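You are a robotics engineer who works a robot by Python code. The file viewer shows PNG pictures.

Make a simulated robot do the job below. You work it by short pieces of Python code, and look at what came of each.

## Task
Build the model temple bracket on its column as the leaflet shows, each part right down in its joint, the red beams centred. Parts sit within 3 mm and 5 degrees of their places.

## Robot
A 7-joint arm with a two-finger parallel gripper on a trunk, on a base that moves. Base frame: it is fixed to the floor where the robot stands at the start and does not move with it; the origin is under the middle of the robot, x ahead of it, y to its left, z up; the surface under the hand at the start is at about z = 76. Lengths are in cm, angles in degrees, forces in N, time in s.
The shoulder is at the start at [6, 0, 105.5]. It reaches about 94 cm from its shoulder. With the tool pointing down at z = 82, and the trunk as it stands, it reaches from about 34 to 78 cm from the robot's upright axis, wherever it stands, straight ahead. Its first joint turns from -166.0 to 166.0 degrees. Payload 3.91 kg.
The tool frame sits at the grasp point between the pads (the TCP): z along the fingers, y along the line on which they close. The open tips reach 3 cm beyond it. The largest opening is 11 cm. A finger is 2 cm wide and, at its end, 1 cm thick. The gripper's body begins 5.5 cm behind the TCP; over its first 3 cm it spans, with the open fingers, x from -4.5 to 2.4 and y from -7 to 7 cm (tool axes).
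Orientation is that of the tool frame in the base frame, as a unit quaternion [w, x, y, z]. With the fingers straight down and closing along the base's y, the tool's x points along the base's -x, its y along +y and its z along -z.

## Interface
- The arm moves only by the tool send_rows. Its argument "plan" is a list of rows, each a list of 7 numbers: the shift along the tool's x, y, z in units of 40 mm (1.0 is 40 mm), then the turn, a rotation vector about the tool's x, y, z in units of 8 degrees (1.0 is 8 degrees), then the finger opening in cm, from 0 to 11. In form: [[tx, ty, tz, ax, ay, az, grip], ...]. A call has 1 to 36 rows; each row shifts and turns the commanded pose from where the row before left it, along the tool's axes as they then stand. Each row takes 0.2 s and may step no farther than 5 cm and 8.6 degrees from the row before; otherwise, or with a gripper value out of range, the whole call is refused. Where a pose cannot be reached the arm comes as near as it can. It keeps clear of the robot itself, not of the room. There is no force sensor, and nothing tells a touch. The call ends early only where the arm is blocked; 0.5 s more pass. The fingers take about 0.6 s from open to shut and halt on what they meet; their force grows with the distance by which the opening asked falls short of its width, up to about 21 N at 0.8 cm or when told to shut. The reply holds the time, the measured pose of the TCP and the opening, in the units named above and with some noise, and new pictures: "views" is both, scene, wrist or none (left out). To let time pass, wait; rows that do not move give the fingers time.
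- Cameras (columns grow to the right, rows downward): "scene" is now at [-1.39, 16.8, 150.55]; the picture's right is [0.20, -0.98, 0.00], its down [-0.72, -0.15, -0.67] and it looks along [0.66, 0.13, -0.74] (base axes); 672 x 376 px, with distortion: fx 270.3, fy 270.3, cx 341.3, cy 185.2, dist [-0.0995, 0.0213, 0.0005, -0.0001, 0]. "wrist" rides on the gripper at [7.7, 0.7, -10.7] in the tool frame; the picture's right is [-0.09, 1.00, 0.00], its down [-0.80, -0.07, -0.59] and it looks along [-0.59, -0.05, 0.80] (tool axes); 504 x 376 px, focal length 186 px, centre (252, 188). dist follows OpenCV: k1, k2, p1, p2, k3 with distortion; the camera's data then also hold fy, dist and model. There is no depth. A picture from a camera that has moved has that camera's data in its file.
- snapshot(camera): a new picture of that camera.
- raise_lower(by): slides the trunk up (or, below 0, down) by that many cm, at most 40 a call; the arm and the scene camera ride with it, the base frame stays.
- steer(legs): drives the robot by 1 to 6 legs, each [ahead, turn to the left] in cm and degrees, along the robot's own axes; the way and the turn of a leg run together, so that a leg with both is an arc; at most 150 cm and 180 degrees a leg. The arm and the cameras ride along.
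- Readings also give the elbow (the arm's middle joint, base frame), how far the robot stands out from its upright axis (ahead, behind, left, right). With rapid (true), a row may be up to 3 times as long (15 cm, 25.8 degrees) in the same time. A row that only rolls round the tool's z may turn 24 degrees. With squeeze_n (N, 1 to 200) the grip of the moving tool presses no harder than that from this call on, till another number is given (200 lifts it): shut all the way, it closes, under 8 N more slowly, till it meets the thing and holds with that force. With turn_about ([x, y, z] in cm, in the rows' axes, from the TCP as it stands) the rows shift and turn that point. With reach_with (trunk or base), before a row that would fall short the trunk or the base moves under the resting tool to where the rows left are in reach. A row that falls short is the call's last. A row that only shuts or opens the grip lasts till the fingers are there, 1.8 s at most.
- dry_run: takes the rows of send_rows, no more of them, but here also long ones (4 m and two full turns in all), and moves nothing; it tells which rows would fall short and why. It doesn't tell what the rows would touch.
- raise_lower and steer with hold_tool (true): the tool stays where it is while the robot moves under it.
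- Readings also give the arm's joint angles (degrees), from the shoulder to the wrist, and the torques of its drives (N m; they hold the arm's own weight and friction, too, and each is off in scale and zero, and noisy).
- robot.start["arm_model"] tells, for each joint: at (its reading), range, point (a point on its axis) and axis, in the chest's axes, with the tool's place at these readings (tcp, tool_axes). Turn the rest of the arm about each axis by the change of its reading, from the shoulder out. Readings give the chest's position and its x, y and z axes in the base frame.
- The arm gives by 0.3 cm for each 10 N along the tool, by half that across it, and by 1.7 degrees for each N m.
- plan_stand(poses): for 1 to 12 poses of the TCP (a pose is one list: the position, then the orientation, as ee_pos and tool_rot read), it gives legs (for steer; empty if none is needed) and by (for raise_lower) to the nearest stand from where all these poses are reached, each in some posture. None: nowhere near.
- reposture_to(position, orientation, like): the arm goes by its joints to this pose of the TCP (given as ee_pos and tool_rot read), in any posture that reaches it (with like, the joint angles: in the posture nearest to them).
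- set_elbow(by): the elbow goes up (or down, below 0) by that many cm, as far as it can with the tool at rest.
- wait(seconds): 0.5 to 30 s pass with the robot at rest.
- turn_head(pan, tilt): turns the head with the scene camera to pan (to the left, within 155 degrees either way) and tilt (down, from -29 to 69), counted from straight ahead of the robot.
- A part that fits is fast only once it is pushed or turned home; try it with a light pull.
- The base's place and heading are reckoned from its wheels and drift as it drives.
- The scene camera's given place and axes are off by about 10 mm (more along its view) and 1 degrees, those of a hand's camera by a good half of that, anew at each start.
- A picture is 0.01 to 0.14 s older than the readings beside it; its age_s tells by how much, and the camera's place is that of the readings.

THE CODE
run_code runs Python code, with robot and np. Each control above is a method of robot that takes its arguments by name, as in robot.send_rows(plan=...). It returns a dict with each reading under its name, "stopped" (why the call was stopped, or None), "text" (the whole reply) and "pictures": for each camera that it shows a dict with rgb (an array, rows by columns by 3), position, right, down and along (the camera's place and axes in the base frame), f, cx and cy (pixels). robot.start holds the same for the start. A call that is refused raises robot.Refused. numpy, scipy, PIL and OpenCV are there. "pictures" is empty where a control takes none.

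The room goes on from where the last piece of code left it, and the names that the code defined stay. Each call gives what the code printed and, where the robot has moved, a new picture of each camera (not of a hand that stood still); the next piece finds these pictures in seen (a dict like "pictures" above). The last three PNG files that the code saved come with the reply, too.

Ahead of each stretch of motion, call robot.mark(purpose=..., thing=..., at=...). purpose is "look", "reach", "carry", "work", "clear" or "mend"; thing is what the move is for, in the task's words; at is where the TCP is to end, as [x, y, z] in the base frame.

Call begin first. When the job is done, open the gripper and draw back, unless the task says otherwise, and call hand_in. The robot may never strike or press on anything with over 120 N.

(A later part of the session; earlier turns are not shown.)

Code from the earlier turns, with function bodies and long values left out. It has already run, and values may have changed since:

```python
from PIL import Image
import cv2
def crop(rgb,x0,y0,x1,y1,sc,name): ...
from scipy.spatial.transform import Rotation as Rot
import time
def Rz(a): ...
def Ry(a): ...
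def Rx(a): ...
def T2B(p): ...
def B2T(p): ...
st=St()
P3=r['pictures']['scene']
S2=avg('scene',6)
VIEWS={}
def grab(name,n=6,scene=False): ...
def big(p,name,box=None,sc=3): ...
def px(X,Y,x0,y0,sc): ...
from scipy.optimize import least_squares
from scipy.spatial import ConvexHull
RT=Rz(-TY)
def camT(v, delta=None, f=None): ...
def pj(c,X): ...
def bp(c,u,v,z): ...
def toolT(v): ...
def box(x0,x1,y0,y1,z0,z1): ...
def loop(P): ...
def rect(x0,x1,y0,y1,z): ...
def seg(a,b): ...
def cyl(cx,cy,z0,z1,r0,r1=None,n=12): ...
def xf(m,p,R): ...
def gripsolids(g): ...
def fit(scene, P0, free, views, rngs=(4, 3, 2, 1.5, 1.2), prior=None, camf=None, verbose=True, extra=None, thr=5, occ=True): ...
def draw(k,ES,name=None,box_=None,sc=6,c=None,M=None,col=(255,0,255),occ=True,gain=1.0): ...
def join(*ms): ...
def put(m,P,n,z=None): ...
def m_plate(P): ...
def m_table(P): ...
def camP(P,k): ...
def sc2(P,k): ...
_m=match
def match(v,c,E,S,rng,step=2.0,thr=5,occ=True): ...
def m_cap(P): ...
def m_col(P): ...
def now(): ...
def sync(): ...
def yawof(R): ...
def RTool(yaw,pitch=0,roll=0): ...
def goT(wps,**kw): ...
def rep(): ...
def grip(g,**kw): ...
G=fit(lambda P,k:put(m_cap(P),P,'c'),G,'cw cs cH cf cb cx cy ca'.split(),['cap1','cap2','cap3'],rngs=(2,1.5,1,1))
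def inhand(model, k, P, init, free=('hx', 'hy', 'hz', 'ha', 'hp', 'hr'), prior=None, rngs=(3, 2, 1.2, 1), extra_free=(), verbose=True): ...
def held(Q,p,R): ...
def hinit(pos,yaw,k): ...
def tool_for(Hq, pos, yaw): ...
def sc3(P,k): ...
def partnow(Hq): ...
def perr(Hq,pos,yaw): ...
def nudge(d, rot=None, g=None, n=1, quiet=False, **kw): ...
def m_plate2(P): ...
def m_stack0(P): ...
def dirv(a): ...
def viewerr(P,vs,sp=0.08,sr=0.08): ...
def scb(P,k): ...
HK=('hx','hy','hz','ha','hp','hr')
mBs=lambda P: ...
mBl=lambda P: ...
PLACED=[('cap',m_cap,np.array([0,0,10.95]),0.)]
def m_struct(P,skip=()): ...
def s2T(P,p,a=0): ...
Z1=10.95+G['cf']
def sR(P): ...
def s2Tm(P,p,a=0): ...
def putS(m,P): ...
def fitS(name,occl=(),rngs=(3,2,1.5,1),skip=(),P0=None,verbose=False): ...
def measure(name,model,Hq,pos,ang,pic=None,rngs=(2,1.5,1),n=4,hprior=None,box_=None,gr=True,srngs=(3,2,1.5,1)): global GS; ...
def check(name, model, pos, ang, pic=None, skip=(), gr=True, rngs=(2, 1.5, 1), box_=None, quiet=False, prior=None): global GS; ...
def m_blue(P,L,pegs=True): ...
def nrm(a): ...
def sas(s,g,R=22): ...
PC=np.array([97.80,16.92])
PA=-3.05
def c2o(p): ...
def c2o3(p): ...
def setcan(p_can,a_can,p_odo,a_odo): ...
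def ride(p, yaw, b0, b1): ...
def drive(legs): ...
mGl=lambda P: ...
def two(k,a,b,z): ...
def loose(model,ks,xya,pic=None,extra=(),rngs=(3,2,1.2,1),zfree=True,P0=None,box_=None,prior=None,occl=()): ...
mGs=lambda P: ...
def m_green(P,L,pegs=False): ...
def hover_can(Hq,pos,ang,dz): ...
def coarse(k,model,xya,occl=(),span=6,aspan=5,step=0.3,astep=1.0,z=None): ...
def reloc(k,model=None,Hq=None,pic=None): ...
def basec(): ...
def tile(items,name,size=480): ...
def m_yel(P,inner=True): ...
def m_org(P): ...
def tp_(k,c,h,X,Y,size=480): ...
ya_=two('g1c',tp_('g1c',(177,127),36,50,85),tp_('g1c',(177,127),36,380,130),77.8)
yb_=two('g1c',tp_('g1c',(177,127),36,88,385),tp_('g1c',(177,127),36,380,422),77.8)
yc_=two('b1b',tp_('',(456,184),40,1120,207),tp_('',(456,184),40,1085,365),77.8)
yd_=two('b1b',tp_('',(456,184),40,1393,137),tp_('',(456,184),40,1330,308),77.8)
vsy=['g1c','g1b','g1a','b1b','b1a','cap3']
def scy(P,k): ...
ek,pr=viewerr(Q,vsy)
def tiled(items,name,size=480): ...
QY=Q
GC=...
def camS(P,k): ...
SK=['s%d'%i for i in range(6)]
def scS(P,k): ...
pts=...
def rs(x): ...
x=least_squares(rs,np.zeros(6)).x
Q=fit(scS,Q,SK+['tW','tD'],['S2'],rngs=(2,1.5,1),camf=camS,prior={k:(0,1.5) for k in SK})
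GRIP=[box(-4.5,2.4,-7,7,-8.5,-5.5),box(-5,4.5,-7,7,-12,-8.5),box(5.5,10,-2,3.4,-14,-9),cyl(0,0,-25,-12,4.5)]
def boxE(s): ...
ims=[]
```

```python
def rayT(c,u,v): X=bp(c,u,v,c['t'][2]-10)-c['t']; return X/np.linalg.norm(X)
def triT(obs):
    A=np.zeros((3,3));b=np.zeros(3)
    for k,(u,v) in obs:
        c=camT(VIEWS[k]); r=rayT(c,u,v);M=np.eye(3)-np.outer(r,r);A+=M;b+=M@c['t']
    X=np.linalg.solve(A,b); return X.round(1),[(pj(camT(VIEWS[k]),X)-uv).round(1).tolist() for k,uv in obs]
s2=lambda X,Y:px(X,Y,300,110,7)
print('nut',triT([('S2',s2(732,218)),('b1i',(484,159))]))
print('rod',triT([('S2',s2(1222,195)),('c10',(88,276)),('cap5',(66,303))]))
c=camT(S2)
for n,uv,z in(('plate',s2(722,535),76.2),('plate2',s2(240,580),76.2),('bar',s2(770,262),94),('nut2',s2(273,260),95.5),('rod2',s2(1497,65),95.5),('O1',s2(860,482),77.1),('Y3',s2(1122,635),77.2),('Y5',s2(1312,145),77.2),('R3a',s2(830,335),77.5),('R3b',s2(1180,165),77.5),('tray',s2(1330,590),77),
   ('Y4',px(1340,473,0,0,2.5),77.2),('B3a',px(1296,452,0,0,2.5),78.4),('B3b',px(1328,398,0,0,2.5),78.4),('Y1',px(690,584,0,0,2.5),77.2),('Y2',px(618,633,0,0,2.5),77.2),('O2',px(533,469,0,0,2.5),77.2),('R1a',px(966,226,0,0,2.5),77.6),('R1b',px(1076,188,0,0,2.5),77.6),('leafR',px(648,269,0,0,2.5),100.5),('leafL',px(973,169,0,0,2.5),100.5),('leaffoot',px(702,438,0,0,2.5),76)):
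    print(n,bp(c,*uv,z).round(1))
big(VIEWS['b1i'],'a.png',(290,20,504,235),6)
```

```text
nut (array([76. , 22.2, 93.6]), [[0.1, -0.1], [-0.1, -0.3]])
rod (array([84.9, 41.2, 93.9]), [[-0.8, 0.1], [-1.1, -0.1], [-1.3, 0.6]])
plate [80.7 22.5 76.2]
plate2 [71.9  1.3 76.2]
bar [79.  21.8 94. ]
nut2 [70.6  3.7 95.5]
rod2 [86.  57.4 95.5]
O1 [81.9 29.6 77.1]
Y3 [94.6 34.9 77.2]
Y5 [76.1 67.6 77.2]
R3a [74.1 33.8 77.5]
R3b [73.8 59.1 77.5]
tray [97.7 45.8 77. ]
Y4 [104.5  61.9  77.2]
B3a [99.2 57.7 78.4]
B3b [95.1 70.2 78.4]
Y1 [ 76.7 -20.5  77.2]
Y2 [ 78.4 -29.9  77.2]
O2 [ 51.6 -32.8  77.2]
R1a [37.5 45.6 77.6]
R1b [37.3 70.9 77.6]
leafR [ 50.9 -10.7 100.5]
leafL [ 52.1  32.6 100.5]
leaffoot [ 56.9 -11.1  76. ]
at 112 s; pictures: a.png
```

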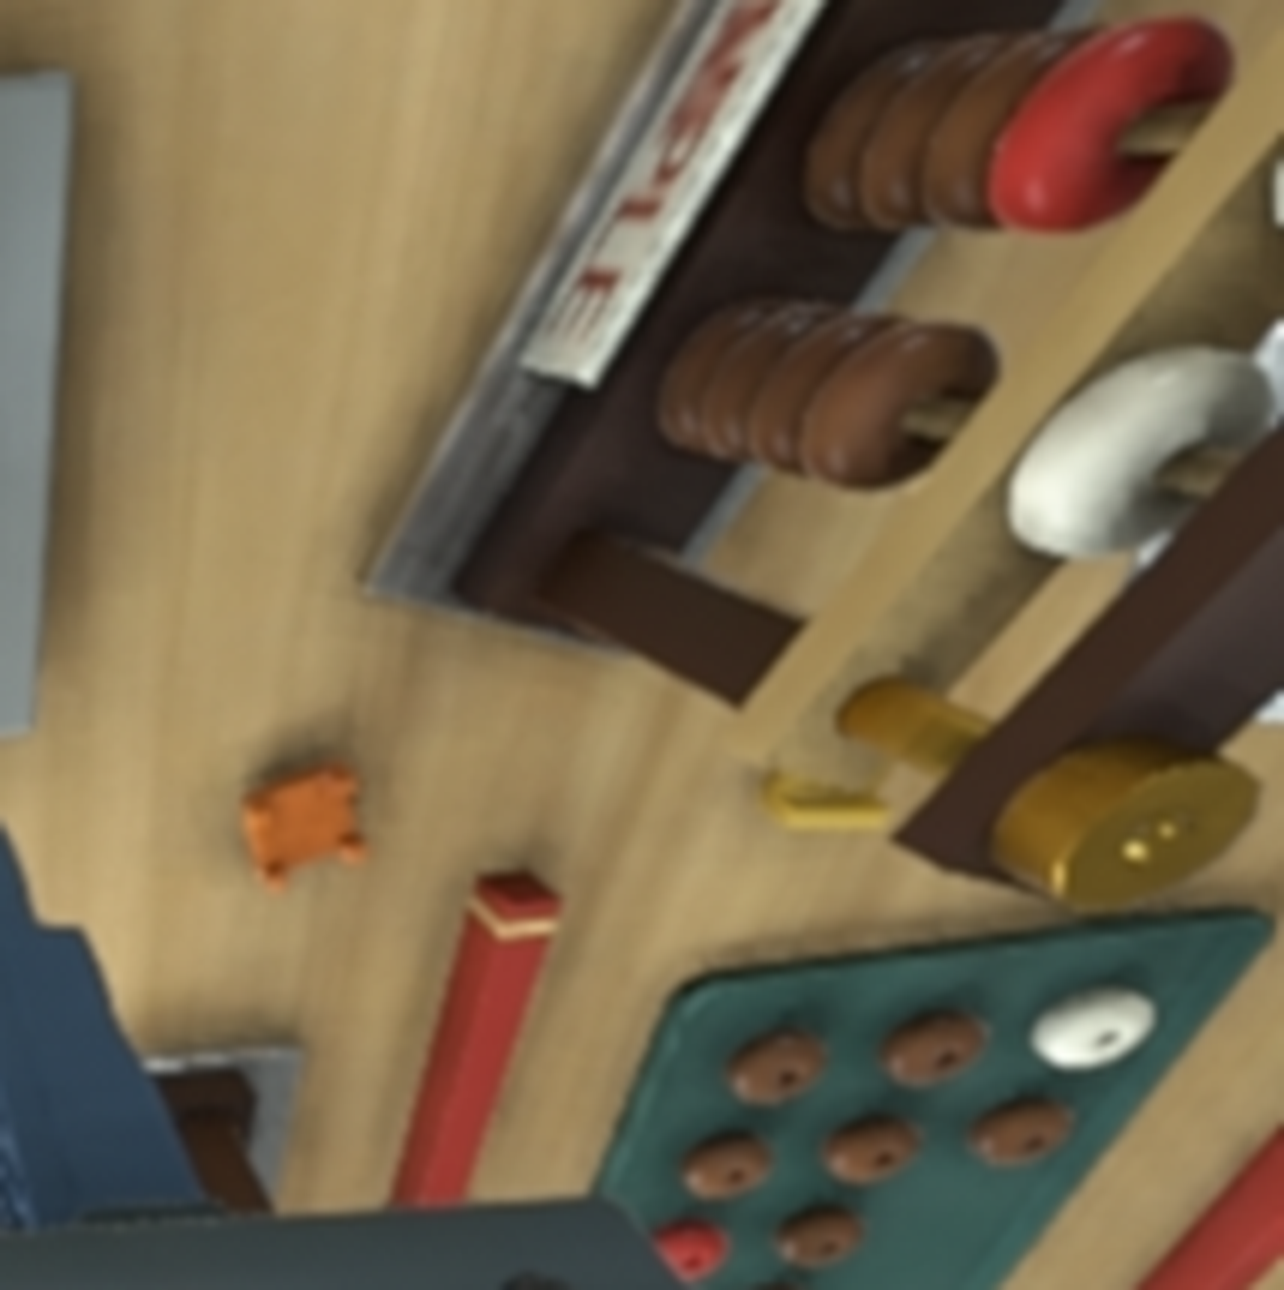

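```python
def obox(c,a,l,w,z0,z1): return box(-l/2,l/2,-w/2,w/2,z0,z1)@Rz(a).T+[c[0],c[1],0]
OBS=dict(abacus=obox((72.2,13.2),67.5,22.6,2.8,75.7,93.8),abase=obox((73,13.2),67.5,23,7.5,75.7,78.5),
 rod1=obox((84.6,41.3),0,2.2,2.2,75.7,87),rod1t=obox((84.7,41.2),0,1,1,75.7,94.2),rod2=obox((84.8,60.2),0,2.2,2.2,75.7,87),rod2t=obox((84.9,60.2),0,1,1,75.7,94.2),fbase=obox((84.7,50.7),89,23,8,75.7,78.3),
 tray=obox((97.7,45.8),5,10.5,8,75.7,78.3),
 leaf=np.array([[x,y,z] for y in(-11.2,31.5) for x,z in((38,75.7),(51,101.2),(52,101.2),(57,75.7))]),
 rods=obox((65,-31.5),0,10,1,75.7,89),holder=obox((65,-31.5),0,12.5,5,75.7,79),beads=obox((57,52.5),89,30,20.5,75.7,77.8),ladder=obox((64.8,-11.7),89,22,9,75.7,79.5))
def surf(s,d=0.5):
    h=ConvexHull(s,qhull_options='QJ'); P=[]
    for a,b,c in s[h.simplices]:
        n=int(max(np.linalg.norm(b-a),np.linalg.norm(c-a),np.linalg.norm(c-b))/d)+1
        i,j=np.meshgrid(np.arange(n+1),np.arange(n+1)); m=i+j<=n; P.append(a+np.outer(i[m]/n,b-a)+np.outer(j[m]/n,c-a))
    return np.unique(np.concatenate(P).round(2),axis=0)
from scipy.spatial import cKDTree
OTREE={k:cKDTree(surf(s)) for k,s in OBS.items()}
GB=np.concatenate([surf(s,0.7) for s in [box(-4.5,2.6,-5.4,5.4,-11,-5.5),cyl(0,0,-17,-11,4.0),cyl(0,0,-25,-16,5.2),box(6.6,10.6,-1,2.5,-13.8,-9.4),box(2,8,-.6,1.6,-14,-11)]])
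def gpts(g): return np.concatenate([GB]+[surf(s,0.5) for sg in(1,-1) for s in(box(-1,1,sg*g/2,sg*(g/2+1),1,3),box(-1.1,1.1,sg*g/2,sg*(g/2+1.6),-5.5,1))])
def clear(p,R,g,extra=None,model=True):
    # p,R canonical
    P=gpts(g)@R.T+p
    if extra is not None: P=np.vstack([P,extra@R.T+p])
    d={k:t.query(P,distance_upper_bound=8)[0].min() for k,t in OTREE.items()}
    if model:
        S=put(m_struct(G),dict(G,px=PC[0],py=PC[1],pa=PA),'p')[1]
        d['model']=cKDTree(np.concatenate([surf(s,0.6) for s in S])).query(P,distance_upper_bound=8)[0].min()
    return {k:round(float(x),1) for k,x in sorted(d.items(),key=lambda t:t[1]) if x<5}
mO=m_org; mY=m_yel
x=coarse('b1f',mO(G),(81.9,29.6,20),span=1,aspan=44,step=.15,astep=3)
Q=loose(mO,['b1d','b1e','b1f','b1g','b1i','c10'],x,rngs=(1.5,1,1),zfree=False)
tiled([(k,put(mO(Q),Q,'o',Q['oz']),None) for k in('b1d','b1f','b1i')],'a.png')
O1=np.array([Q['ox'],Q['oy'],Q['oa']])
for ya in O1[2]+np.array([0,90,180,270]):
    print(round(ya),[clear(np.r_[O1[:2],z],RTool(ya),4.6) for z in(79.1,85,91)])
```

```text
coarse [ 7.06 81.8  29.8  18.  ]
ox=81.998(0.02) oy=29.709(0.02) oa=16.763(0.77)
   {'b1d': (39, 0.37), 'b1e': (37, 0.32), 'b1f': (40, 0.3), 'b1g': (40, 0.42), 'b1i': (39, 0.59), 'c10': (9, 0.38)}
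17 [{'abacus': 2.3, 'abase': 3.5, 'rod1': 4.0, 'rod1t': 4.5}, {'abacus': 2.4, 'rod1t': 4.5}, {'abacus': 4.3}]
107 [{'abacus': 2.3, 'abase': 3.9, 'rod1': 4.6, 'model': 4.8}, {'abacus': 2.3}, {'abacus': 3.5}]
197 [{'abacus': 1.4, 'abase': 3.5, 'rod1': 4.6}, {'abacus': 1.4}, {'abacus': 3.1}]
287 [{'abacus': 0.8, 'rod1': 2.5, 'rod1t': 2.8, 'abase': 3.9}, {'abacus': 0.8, 'rod1t': 2.8}, {'abacus': 2.8}]
at 112 s; pictures: a.png
```

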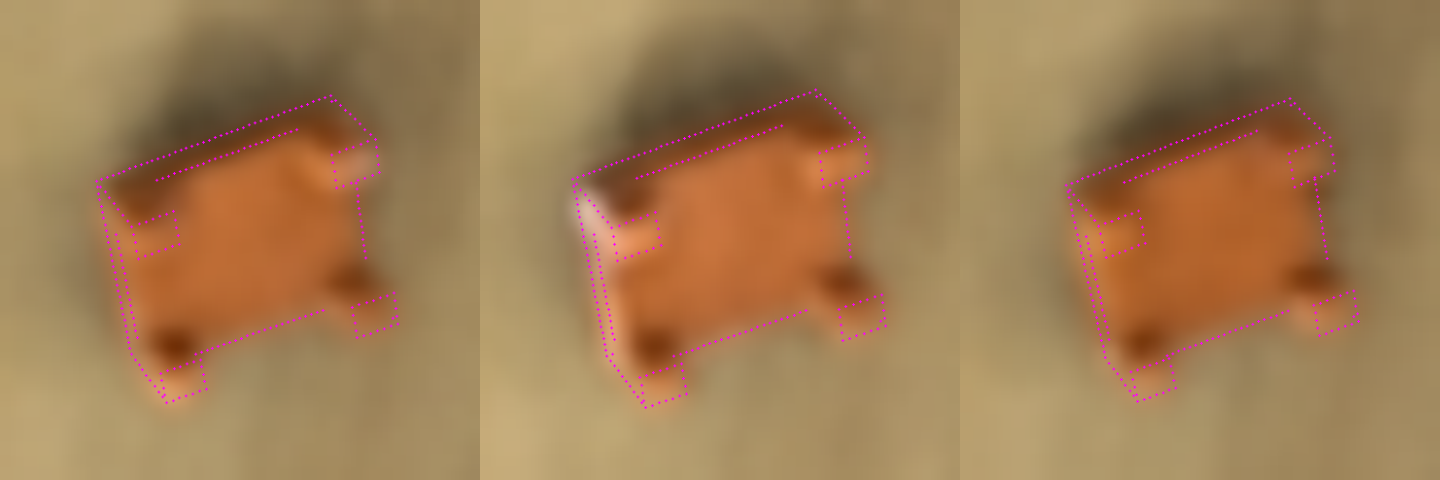

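```python
def soft(gain=0.6,rg=0.4):
    p,R=now(); st.p=st.p+gain*(T2B(p)-st.p); d=Rot.from_matrix(RT.T@R@st.R.T).as_rotvec(); st.R=Rot.from_rotvec(d*rg).as_matrix()@st.R
st.p=st.p+T2B([0.17,-0.18,0.22])
o=c2o(O1); ya=o[2]+90
gp=np.array([o[0],o[1],G['zt']+0.45+2.95])+0.4*dirv(ya)
p=B2T(st.p)
wps=[([gp[0]+1,gp[1]-1,100],ya,4.8),([gp[0],gp[1],95],None,None),(gp+[0,0,4.5],None,None)]
goT(wps+[(gp,None,None)],dry=True)
```

```text
17 every row is in reach
at 112 s; pictures: scene, wrist
```

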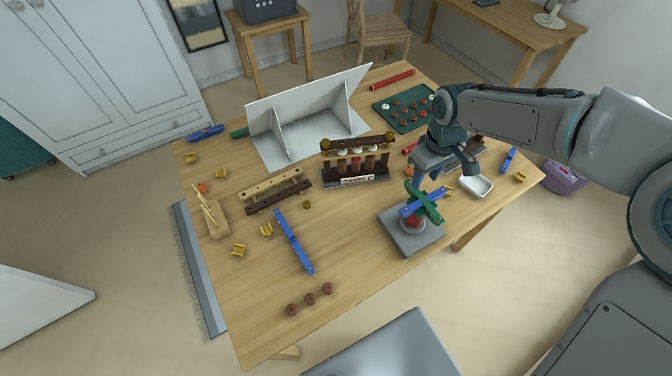

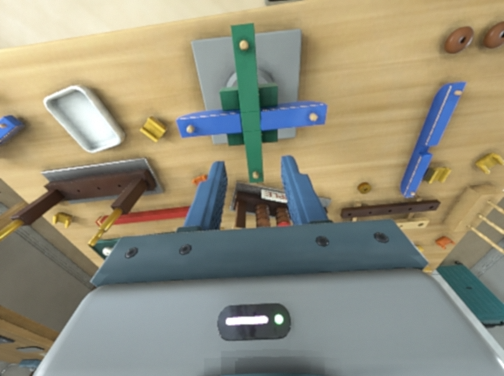

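```python
robot.mark(purpose='reach',thing='orange block',at=list(T2B(gp)))
goT(wps,blend=3)
v=grab('o1a',scene=True)
x=coarse('o1a',mO(G),o,span=1,aspan=6,step=.1,astep=2)
Q=loose(mO,['o1a'],x,rngs=(1.5,1,1),zfree=True,pic='a.png')
```

```text
t 115.5 T [84.77 30.17 83.36] yaw 105.61 tilt [-0.02 -0.01] err [-0.04 -0.22 -0.24] grip 4.77 J [-51.3, 69.2, 14.4, 47.6, -14.8, 64.6, 42.2] tq [-0.68, -27.43, 0.61, -7.65, -0.13, -0.14, 0.0]
coarse [ 8.07 84.82 30.1  15.36]
ox=84.806(0.02) oy=30.062(0.04) oa=16.129(0.61) oz=75.707(0.09)
   {'o1a': (84, 0.35)}
at 116 s; pictures: scene, wrist, a.png
```

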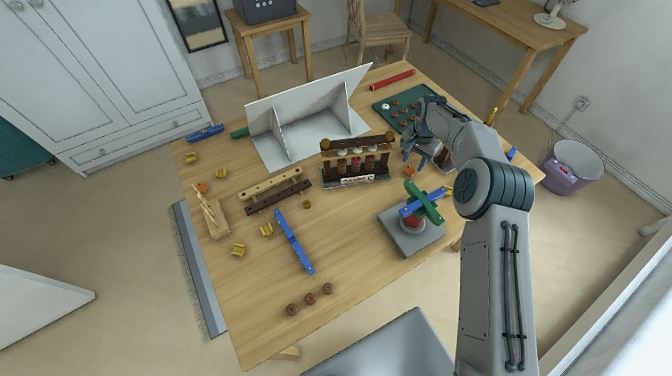

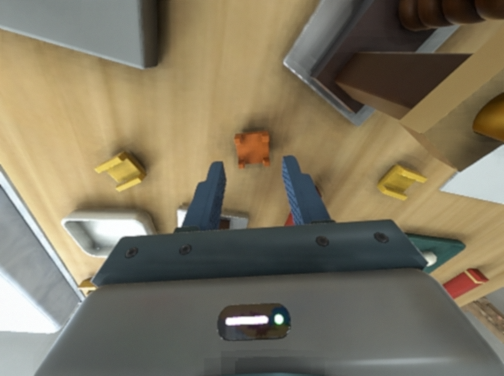

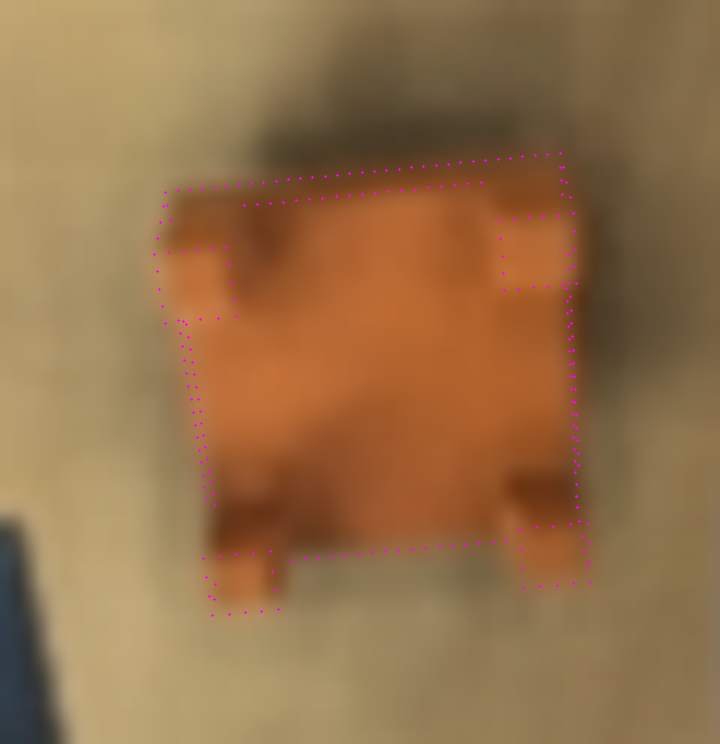

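```python
def descend(Q,ya,off,tip,g,name):
    # relative to what the last picture shows
    p,R=now(); gp=np.array([Q['ox'],Q['oy'],G['zt']+tip+2.95])+off*dirv(ya)
    st.p=np.r_[T2B(p)[:2],st.p[2]+0.6*(p[2]-st.p[2])]
    d=Rot.from_matrix(RT.T@R@st.R.T).as_rotvec(); st.R=Rot.from_rotvec(d*[.4,.4,.8]).as_matrix()@st.R
    goT([(gp,ya,g)],vmax=2.2,quiet=True)
    grab(name+'0',n=3)
    grip(0); return grab(name)
v=descend(Q,Q['oa']+90,0.4,0.45,4.4,'o1c')
Hq,scn=inhand(mO,'o1c',G,hinit([Q['ox'],Q['oy'],G['zt']],0,'o1c'),prior=dict(hx=.3,hy=.05,hz=.1,ha=.5,hp=.3,hr=.3),rngs=(2,1.2,1))
draw('o1c',scn(Hq,'o1c'),'a.png',(215,130,295,210),12)
big(v,'b.png',(215,130,295,210),12)
```

```text
t 117.7 T [84.72 30.63 79.03] yaw 106.06 tilt [ 0.24 -0.19] err [ 0.03  0.18 -0.07] grip 3.05 J [-51.6, 74.2, 14.0, 44.4, -15.0, 63.0, 41.2] tq [-0.66, -27.4, 0.45, -7.93, -0.21, -0.02, -0.11]
hx=-0.570(0.04) hy=0.022(0.02) hz=-3.345(0.06) ha=0.122(0.41) hp=0.060(0.29) hr=-0.015(0.29)
   {'o1c': (62, 0.29)}
at 118 s; pictures: scene, wrist, a.png, b.png
```

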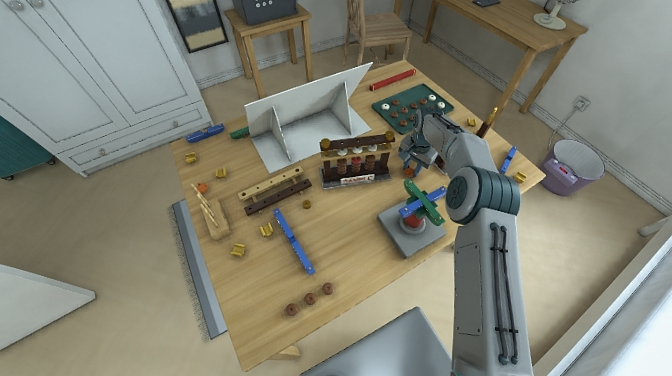

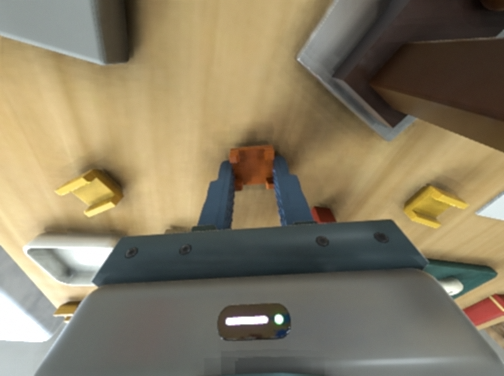

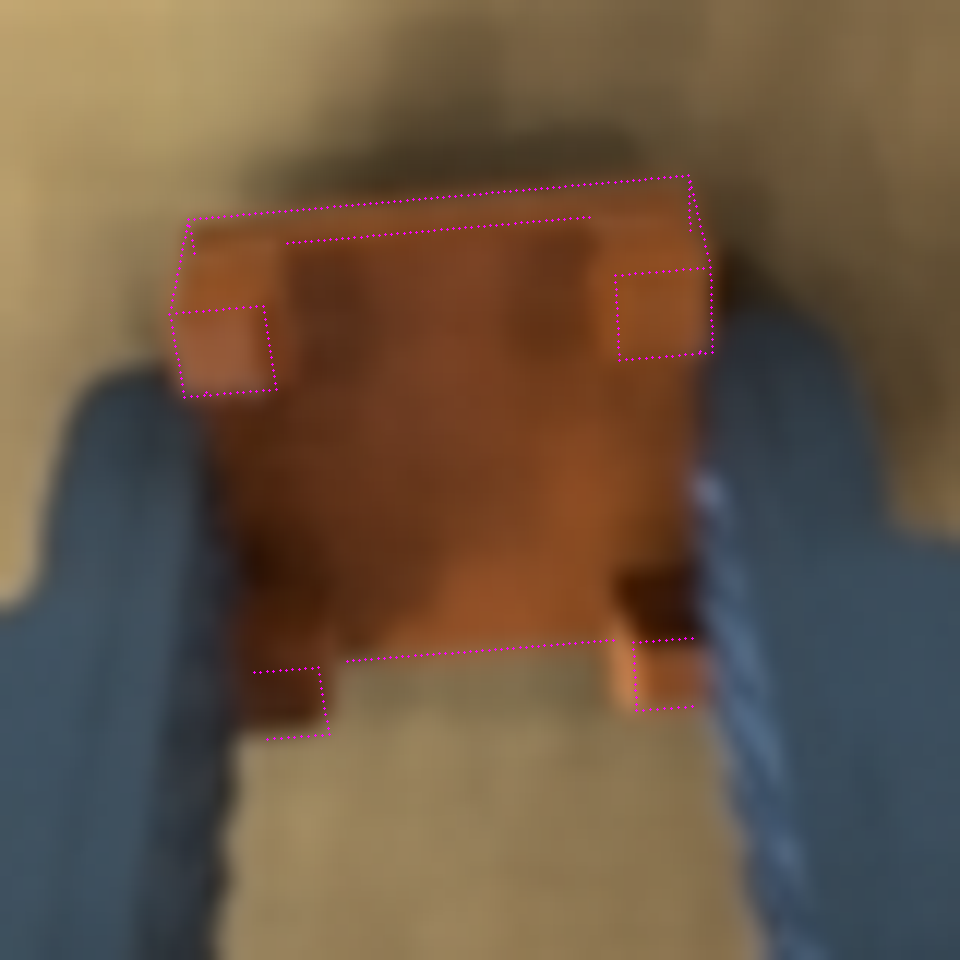

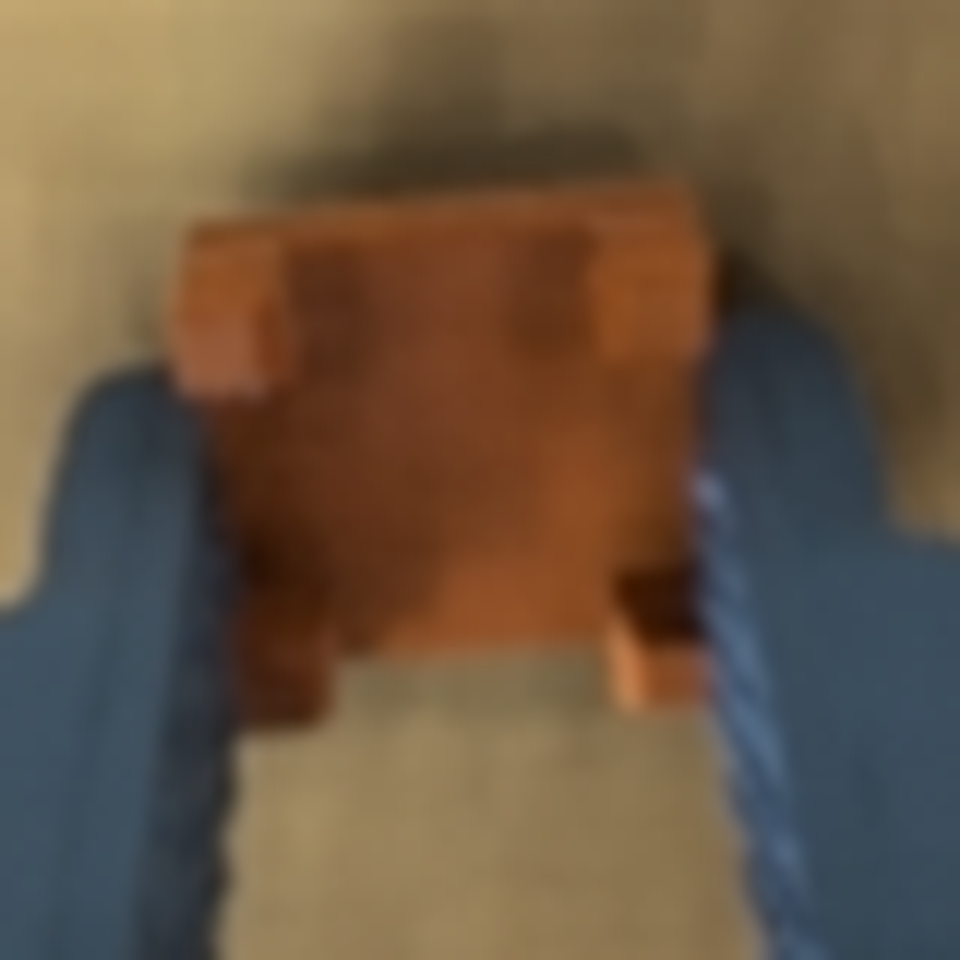

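```python
Hq={k:Hq[k] for k in HK}; Hq.update(hy=0.01,ha=0.,hp=0,hr=0)
Z2=Z1+2.45
HS=dict(hx=.15,hy=.02,hz=.04,ha=.3,hp=.5,hr=.2)
tpos,tang=np.array([-6,0,Z2]),90
tp,tR=tool_for(Hq,*s2T(G,tpos+[0,0,1.1],tang))
robot.mark(purpose='carry',thing='orange block',at=list(T2B(tp-[0,0,1.1])))
p=B2T(st.p)
goT([(p+[0,0,12],None,None),(p+[2,-1,20],None,None),(tp+[0,0,4],tR,None),(tp,None,None)],blend=3,vmax=3.5)
H2,e,r_=measure('o1d',mO,Hq,tpos,tang,'a.png',hprior=HS,rngs=(1.5,1))
```

```text
t 120.9 T [94.56 18.1  96.11] yaw 85.33 tilt [ 0.02 -0.05] err [ 0.09  0.23 -0.05] grip 3.05 J [-50.7, 35.0, 14.1, 92.7, -9.9, 53.6, 67.6] tq [-0.35, -20.12, 0.97, -7.16, -0.14, 0.09, -0.09]
 hand {'hx': -0.6, 'hy': -0.0, 'hz': -3.34, 'ha': 0.01, 'hp': 0.27, 'hr': 0.05} 65 | col [100.48, 16.9, -4.49, 75.65, 0.11, -0.71] 417 
 ERR [0.04 0.13 1.18] rot [-0.41  0.76 -0.16]
at 121 s; pictures: scene, wrist, a.png
```

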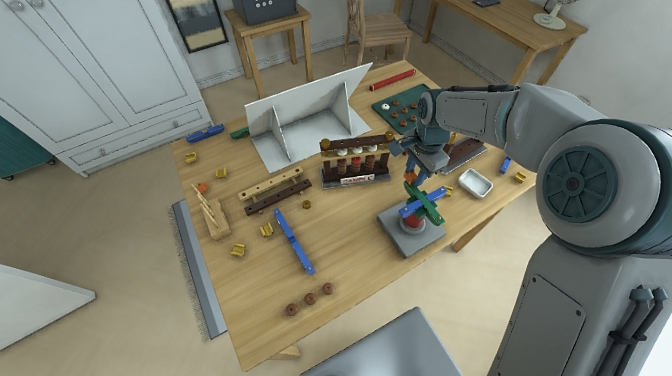

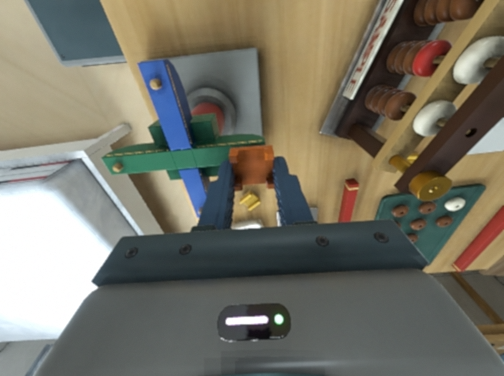

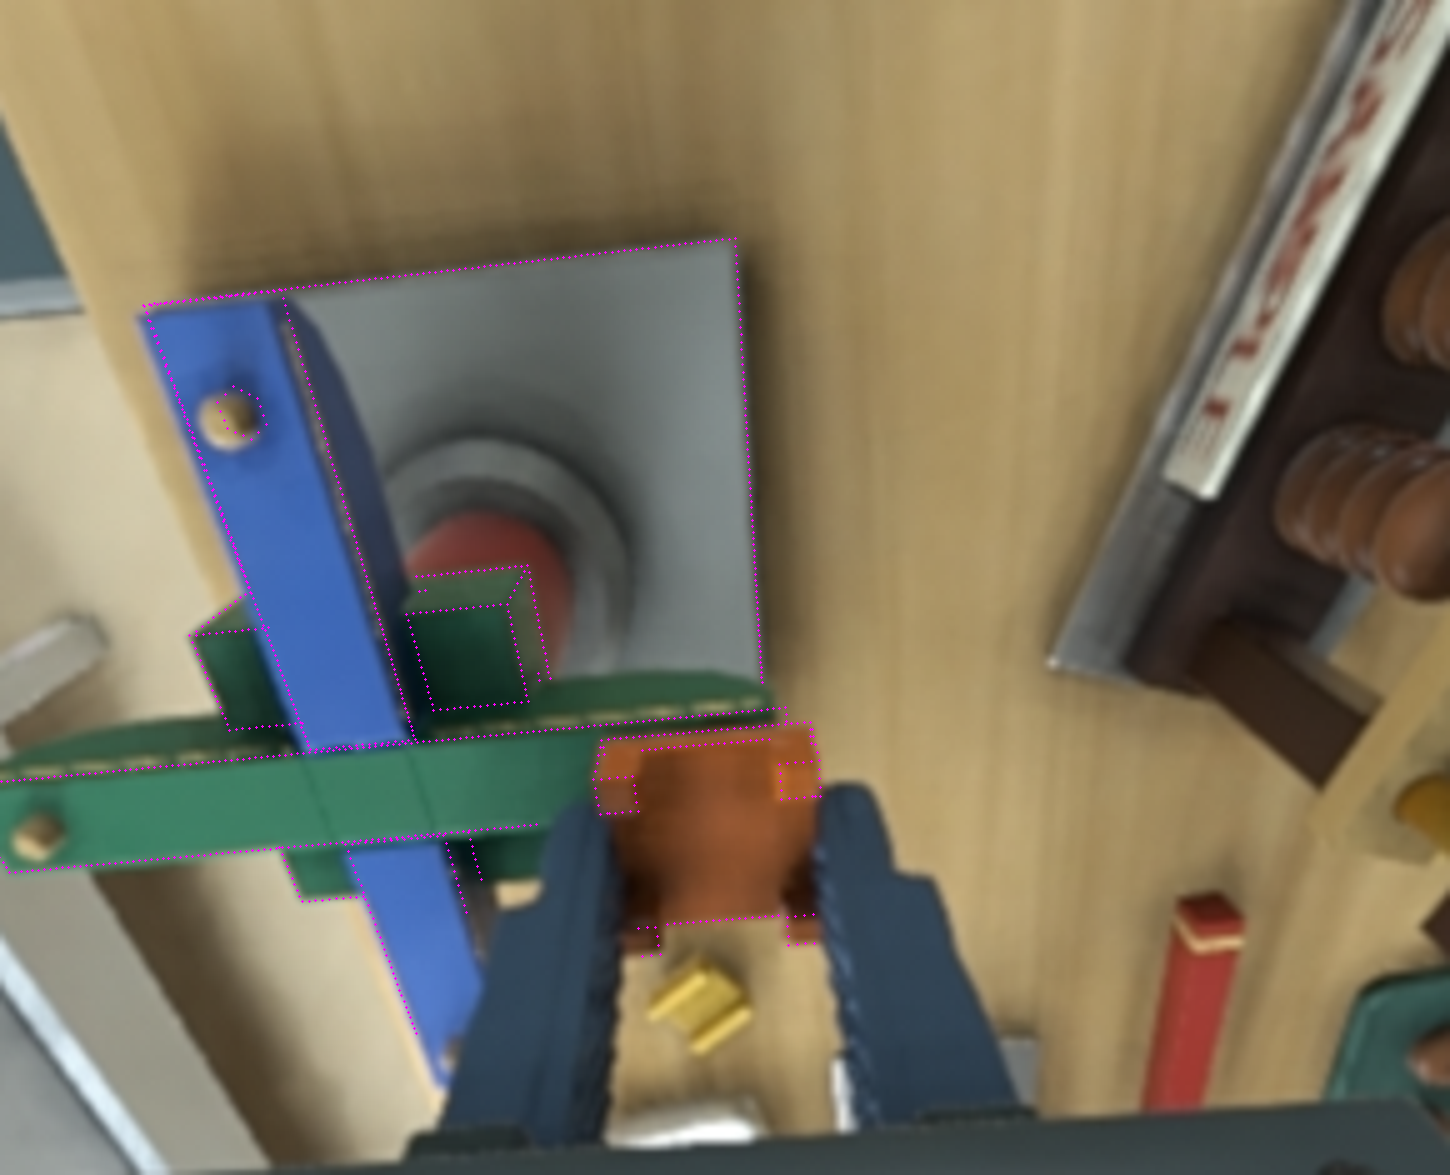

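```python
PARTS={}
def addpart(n,m,pos,a):
    PARTS[n]=m; G.update({n+'_x':float(pos[0]),n+'_y':float(pos[1]),n+'_z':float(pos[2]),n+'_a':float(a),n+'_r':0.,n+'_p':0.})
for n,m,p_,a in PLACED: addpart(n,m,p_,a)
def ppose(P,n): return np.array([P[n+'_x'],P[n+'_y'],P[n+'_z']]),Rx(P[n+'_r'])@Ry(P[n+'_p'])@Rz(P[n+'_a'])
def m_struct(P,skip=()):
    return join(m_plate(P),*[xf(m(P),*ppose(P,n)) for n,m in PARTS.items() if n not in skip])
def m_plate(P):
    h=P['pw']/2; return rect(-h,h,-h,h,P['ph']),[box(-h,h,-h,h,0,P['ph']),cyl(0,0,0,P['ph']+1,4.2,n=8),cyl(0,0,0,P['ch'],2.4,n=8)]
def bundle(vs,free,occl={},skips={},prior={},rngs=(2,1.2,1),cal=False):
    Q=dict(G); ek=[]; pr=dict(prior)
    for k in vs:
        S=VIEWS[k].get('S') or fitS(k,occl.get(k,()),skip=skips.get(k,()))
        for f,s in(('px',.3),('py',.3),('pa',.5),('zt',.12),('sr',.15),('sp',.15)):
            Q[k+f]=S[f]; ek.append(k+f); pr[k+f]=({'zt':G['zt'],'sr':0,'sp':0}.get(f,S[f]),s)
    cache={}
    def scn(P,k):
        key=(tuple(P[f] for f in free),skips.get(k,()))
        if key not in cache:
            if len(cache)>50: cache.clear()
            cache[key]=m_struct(P,skips.get(k,()))
        a=putS(cache[key],{f:P[k+f] for f in('px','py','pa','zt','sr','sp')}); return a[0],a[1]+list(occl.get(k,()))
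    Q=fit(scn,Q,list(free)+ek,vs,rngs=rngs,prior=pr,verbose=False,camf=(camP if cal else None))
    print({k:(round(Q[k],2),round(float(fit.sd[k]),2)) for k in free})
    print({k:[round(Q[k+f],2) for f in('zt','sr','sp')] for k in vs})
    return Q,scn
def heldsol(k,model,H): return xf(model(G),*held(H,*toolT(VIEWS[k])))[1]
Hg=dict(hx=-2.22,hy=.02,hz=-4.19,ha=-.25,hp=-.5,hr=0)
occ={'g1e':heldsol('g1e',mGs,Hg),'g1h':heldsol('g1h',mGs,Hg),'o1d':heldsol('o1d',mO,H2)}
sk={'g1e':('g1',),'g1h':('g1',)}
fr='ph pw cap_z cap_x cap_y cap_a b1_x b1_y b1_z b1_a g1_x g1_y g1_z g1_a Ls Lg aw awg'.split()
t0=time.time()
Q,scn=bundle(['g1e','g1h','g1j','o1d'],fr,occ,sk,prior={**{f:.15 for f in fr},'Ls':.05,'Lg':.05,'pw':.05,'cap_a':1,'b1_a':1,'g1_a':1})
print(time.time()-t0)
draw('o1d',scn(Q,'o1d'),'a.png',(90,30,300,235),6);
```

```text
{'ph': (2.42, 0.08), 'pw': (14.99, 0.03), 'cap_z': (10.93, 0.05), 'cap_x': (-0.03, 0.02), 'cap_y': (-0.07, 0.02), 'cap_a': (0.01, 0.13), 'b1_x': (0.01, 0.02), 'b1_y': (-0.08, 0.02), 'b1_z': (13.66, 0.05), 'b1_a': (90.09, 0.07), 'g1_x': (0.01, 0.02), 'g1_y': (-0.07, 0.02), 'g1_z': (13.59, 0.05), 'g1_a': (-0.06, 0.1), 'Ls': (14.55, 0.02), 'Lg': (14.57, 0.04), 'aw': (1.8, 0.01), 'awg': (1.8, 0.01)}
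{'g1e': [75.77, 0.1, -0.08], 'g1h': [75.8, 0.02, 0.26], 'g1j': [75.75, 0.08, -0.1], 'o1d': [75.57, -0.22, -0.1]}
5.893653631210327
at 121 s; pictures: a.png
```

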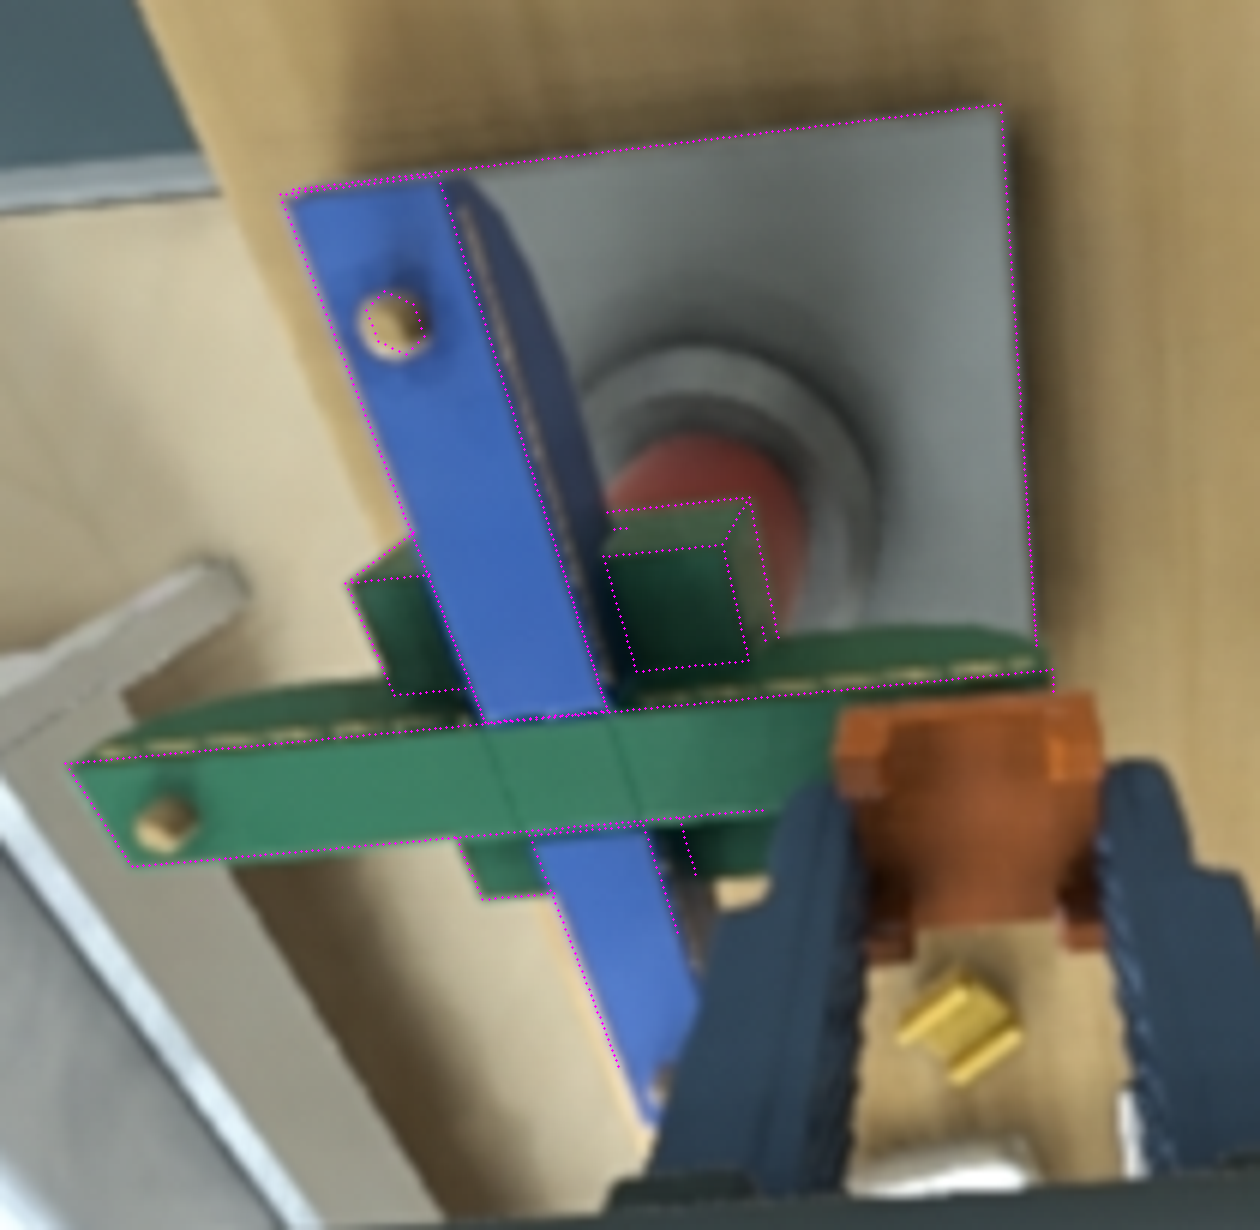

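```python
def loop(P): P=np.array(P,float); return [np.array([P[i],P[(i+1)%len(P)],P[i]]) for i in range(len(P))]
def seg(a,b,n=(0,0,0)): return [np.array([a,b,np.array(a,float)+n],float)]
_m0=_m
def match(v,c,E,S,rng,step=2.0,thr=5,occ=True):
    m=_m0(v,c,E,S,rng,step,thr,occ and len(S)>0)
    if m is None: return None
    P=E[m['ei'],0]+(E[m['ei'],1]-E[m['ei'],0])*m['t'][:,None]; d=c['t']-P; d/=np.linalg.norm(d,axis=1)[:,None]
    ok=(d*(E[m['ei'],2]-E[m['ei'],0])).sum(1)<0.03
    return {k:(x[ok] if k!='allu' else x) for k,x in m.items()}
def topface(x0,x1,w,h):
    return seg([x0,w,h],[x1,w,h],(0,1,0))+seg([x0,-w,h],[x1,-w,h],(0,-1,0))+seg([x0,-w,h],[x0,w,h])+seg([x1,-w,h],[x1,w,h])
def armsolid(x0,l,w,h,s): return np.array([[s*x,y,z] for y in(-w,w) for x,z in((x0,0),(l-2.6,0),(l-.6,.7),(l,1.5),(l,h),(x0,h))])
def m_blue(P,L,pegs=False):
    l=P[L]/2;w=P['aw']/2;h=P['ah'];n=P['nw']/2;pp=l-P['pe']
    E=[];S=[box(-n-.01,n+.01,-w,w,0,P['nf'])]
    for s in(1,-1):
        E+=topface(s*n,s*l,w,h); S.append(armsolid(n,l,w,h,s)); S.append(cyl(s*pp,0,h-.1,h+.75,.42,n=6))
        E+=seg([s*1.1,s*w,0],[s*(l-3.2),s*w,0],(0,0,0))+seg([s*1.1,-s*w,0],[s*(l-3.2),-s*w,0]) if pegs else []
    return E,S
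def m_green(P,L,pegs=True):
    l=P[L]/2;w=P['awg']/2;h=P['ah'];pp=l-P['pe']
    S=[np.vstack([armsolid(0,l,w,h,1),armsolid(0,l,w,h,-1)])]
    if pegs: S+=[cyl(s*pp,0,h-.1,h+.75,.42,n=6) for s in(1,-1)]
    return topface(-l,l,w,h),S
mGs=lambda P:m_green(P,'Lg'); mGl=lambda P:m_green(P,'Lgl',False); PARTS['g1']=mGs
for f in fr: G[f]=Q[f]
for k in('g1e','g1h','g1j','o1d'): VIEWS[k]['S']={f:Q[k+f] for f in('px','py','pa','zt','sr','sp')}
Q,scn=bundle(['g1e','g1h','g1j','o1d'],fr,occ,sk,prior={**{f:.15 for f in fr},'Ls':.05,'Lg':.05,'pw':.05,'cap_a':1,'b1_a':1,'g1_a':1},rngs=(1.5,1))
for f in fr: G[f]=Q[f]
def peg(n,s,L):
    p,R=ppose(G,n); return p+R@np.array([s*(G[L]/2-1.29),0,G['ah']])
tpos=peg('g1',-1,'Lg'); print(tpos)
H2,e,r_=measure('o1d',mO,Hq,tpos,tang,'a.png',hprior=HS,rngs=(1.5,1),gr=False,srngs=(2.5,1.5,1),box_=(90,30,330,235))
```

```text
{'ph': (2.49, 0.08), 'pw': (14.96, 0.03), 'cap_z': (10.96, 0.05), 'cap_x': (-0.02, 0.02), 'cap_y': (-0.07, 0.02), 'cap_a': (-0.01, 0.12), 'b1_x': (0.02, 0.02), 'b1_y': (-0.07, 0.02), 'b1_z': (13.65, 0.05), 'b1_a': (90.01, 0.08), 'g1_x': (-0.01, 0.03), 'g1_y': (-0.07, 0.02), 'g1_z': (13.65, 0.06), 'g1_a': (0.0, 0.12), 'Ls': (14.55, 0.03), 'Lg': (14.53, 0.04), 'aw': (1.85, 0.03), 'awg': (1.77, 0.01)}
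{'g1e': [75.77, 0.1, -0.04], 'g1h': [75.79, 0.03, 0.21], 'g1j': [75.76, 0.11, -0.02], 'o1d': [75.58, -0.3, -0.19]}
[-5.98203676 -0.07066074 16.13197913]
 hand {'hx': -0.6, 'hy': -0.0, 'hz': -3.34, 'ha': 0.01, 'hp': 0.27, 'hr': 0.05} 65 | col [100.55, 16.98, -4.27, 75.58, -0.33, -0.23] 331 
 ERR [-0.06  0.13  1.09] rot [ 0.03  0.29 -0.38]
at 121 s; pictures: a.png
```

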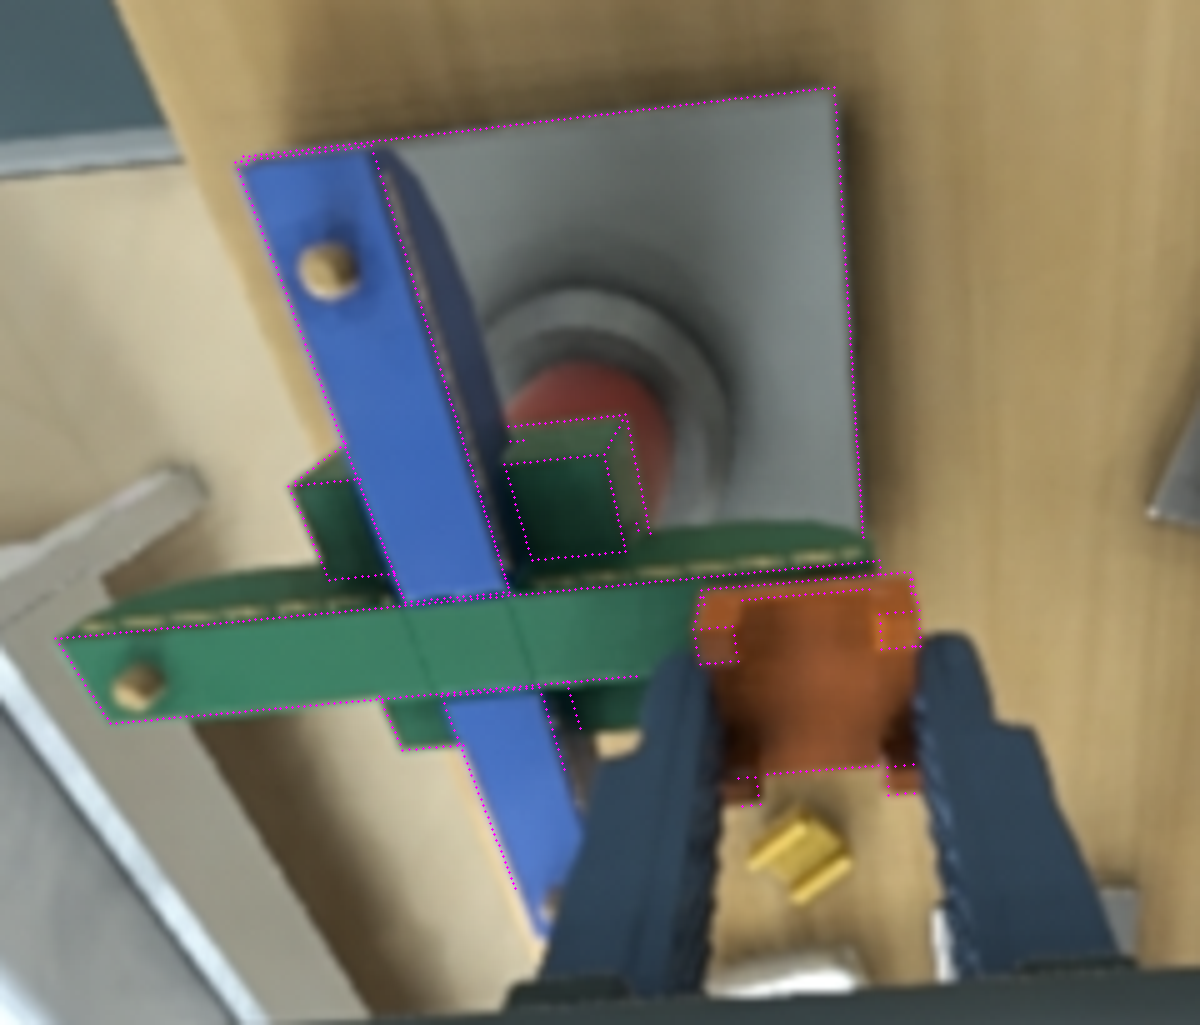

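```python
robot.mark(purpose='work',thing='orange block',at=list(st.p-[0,0,1.0]))
Hq.update(hx=-0.585)
nudge([0.05,-0.12,-0.35],rot=[0,0,0.3],n=1,quiet=True)
H2,e,r_=measure('o1e',mO,Hq,tpos,tang,hprior=HS,rngs=(1.5,1),srngs=(2.5,1.5,1))
if np.hypot(*e[:2])<0.13:
    nudge([-e[0]*.6,-e[1]*.6,-(e[2]-0.2)],n=2)
    H2,e,r_=measure('o1f',mO,Hq,tpos,tang,'a.png',hprior=HS,rngs=(1.5,1),srngs=(2.5,1.5,1),box_=(90,30,330,235))
```

```text
hand {'hx': -0.56, 'hy': -0.0, 'hz': -3.35, 'ha': 0.03, 'hp': 0.33, 'hr': 0.05} 68 | col [100.48, 16.75, -4.15, 75.7, -0.37, -0.29] 336 
 ERR [0.07 0.09 0.66] rot [-0.07  0.3   0.03]
t 122.2 T [94.6  17.98 95.41] yaw 85.81 tilt [ 0.08 -0.06] err [0.12 0.3  0.06] grip 3.05 J [-50.7, 35.5, 14.1, 93.2, -10.1, 52.6, 67.3] tq [-1.14, -19.87, 0.42, -7.08, -0.23, -0.06, -0.03]
 hand {'hx': -0.55, 'hy': -0.0, 'hz': -3.36, 'ha': 0.03, 'hp': 0.32, 'hr': 0.04} 64 | col [100.52, 16.94, -4.27, 75.61, -0.36, -0.26] 337 
 ERR [0.02 0.1  0.35] rot [-0.02  0.25  0.12]
at 122 s; pictures: scene, wrist, a.png
```

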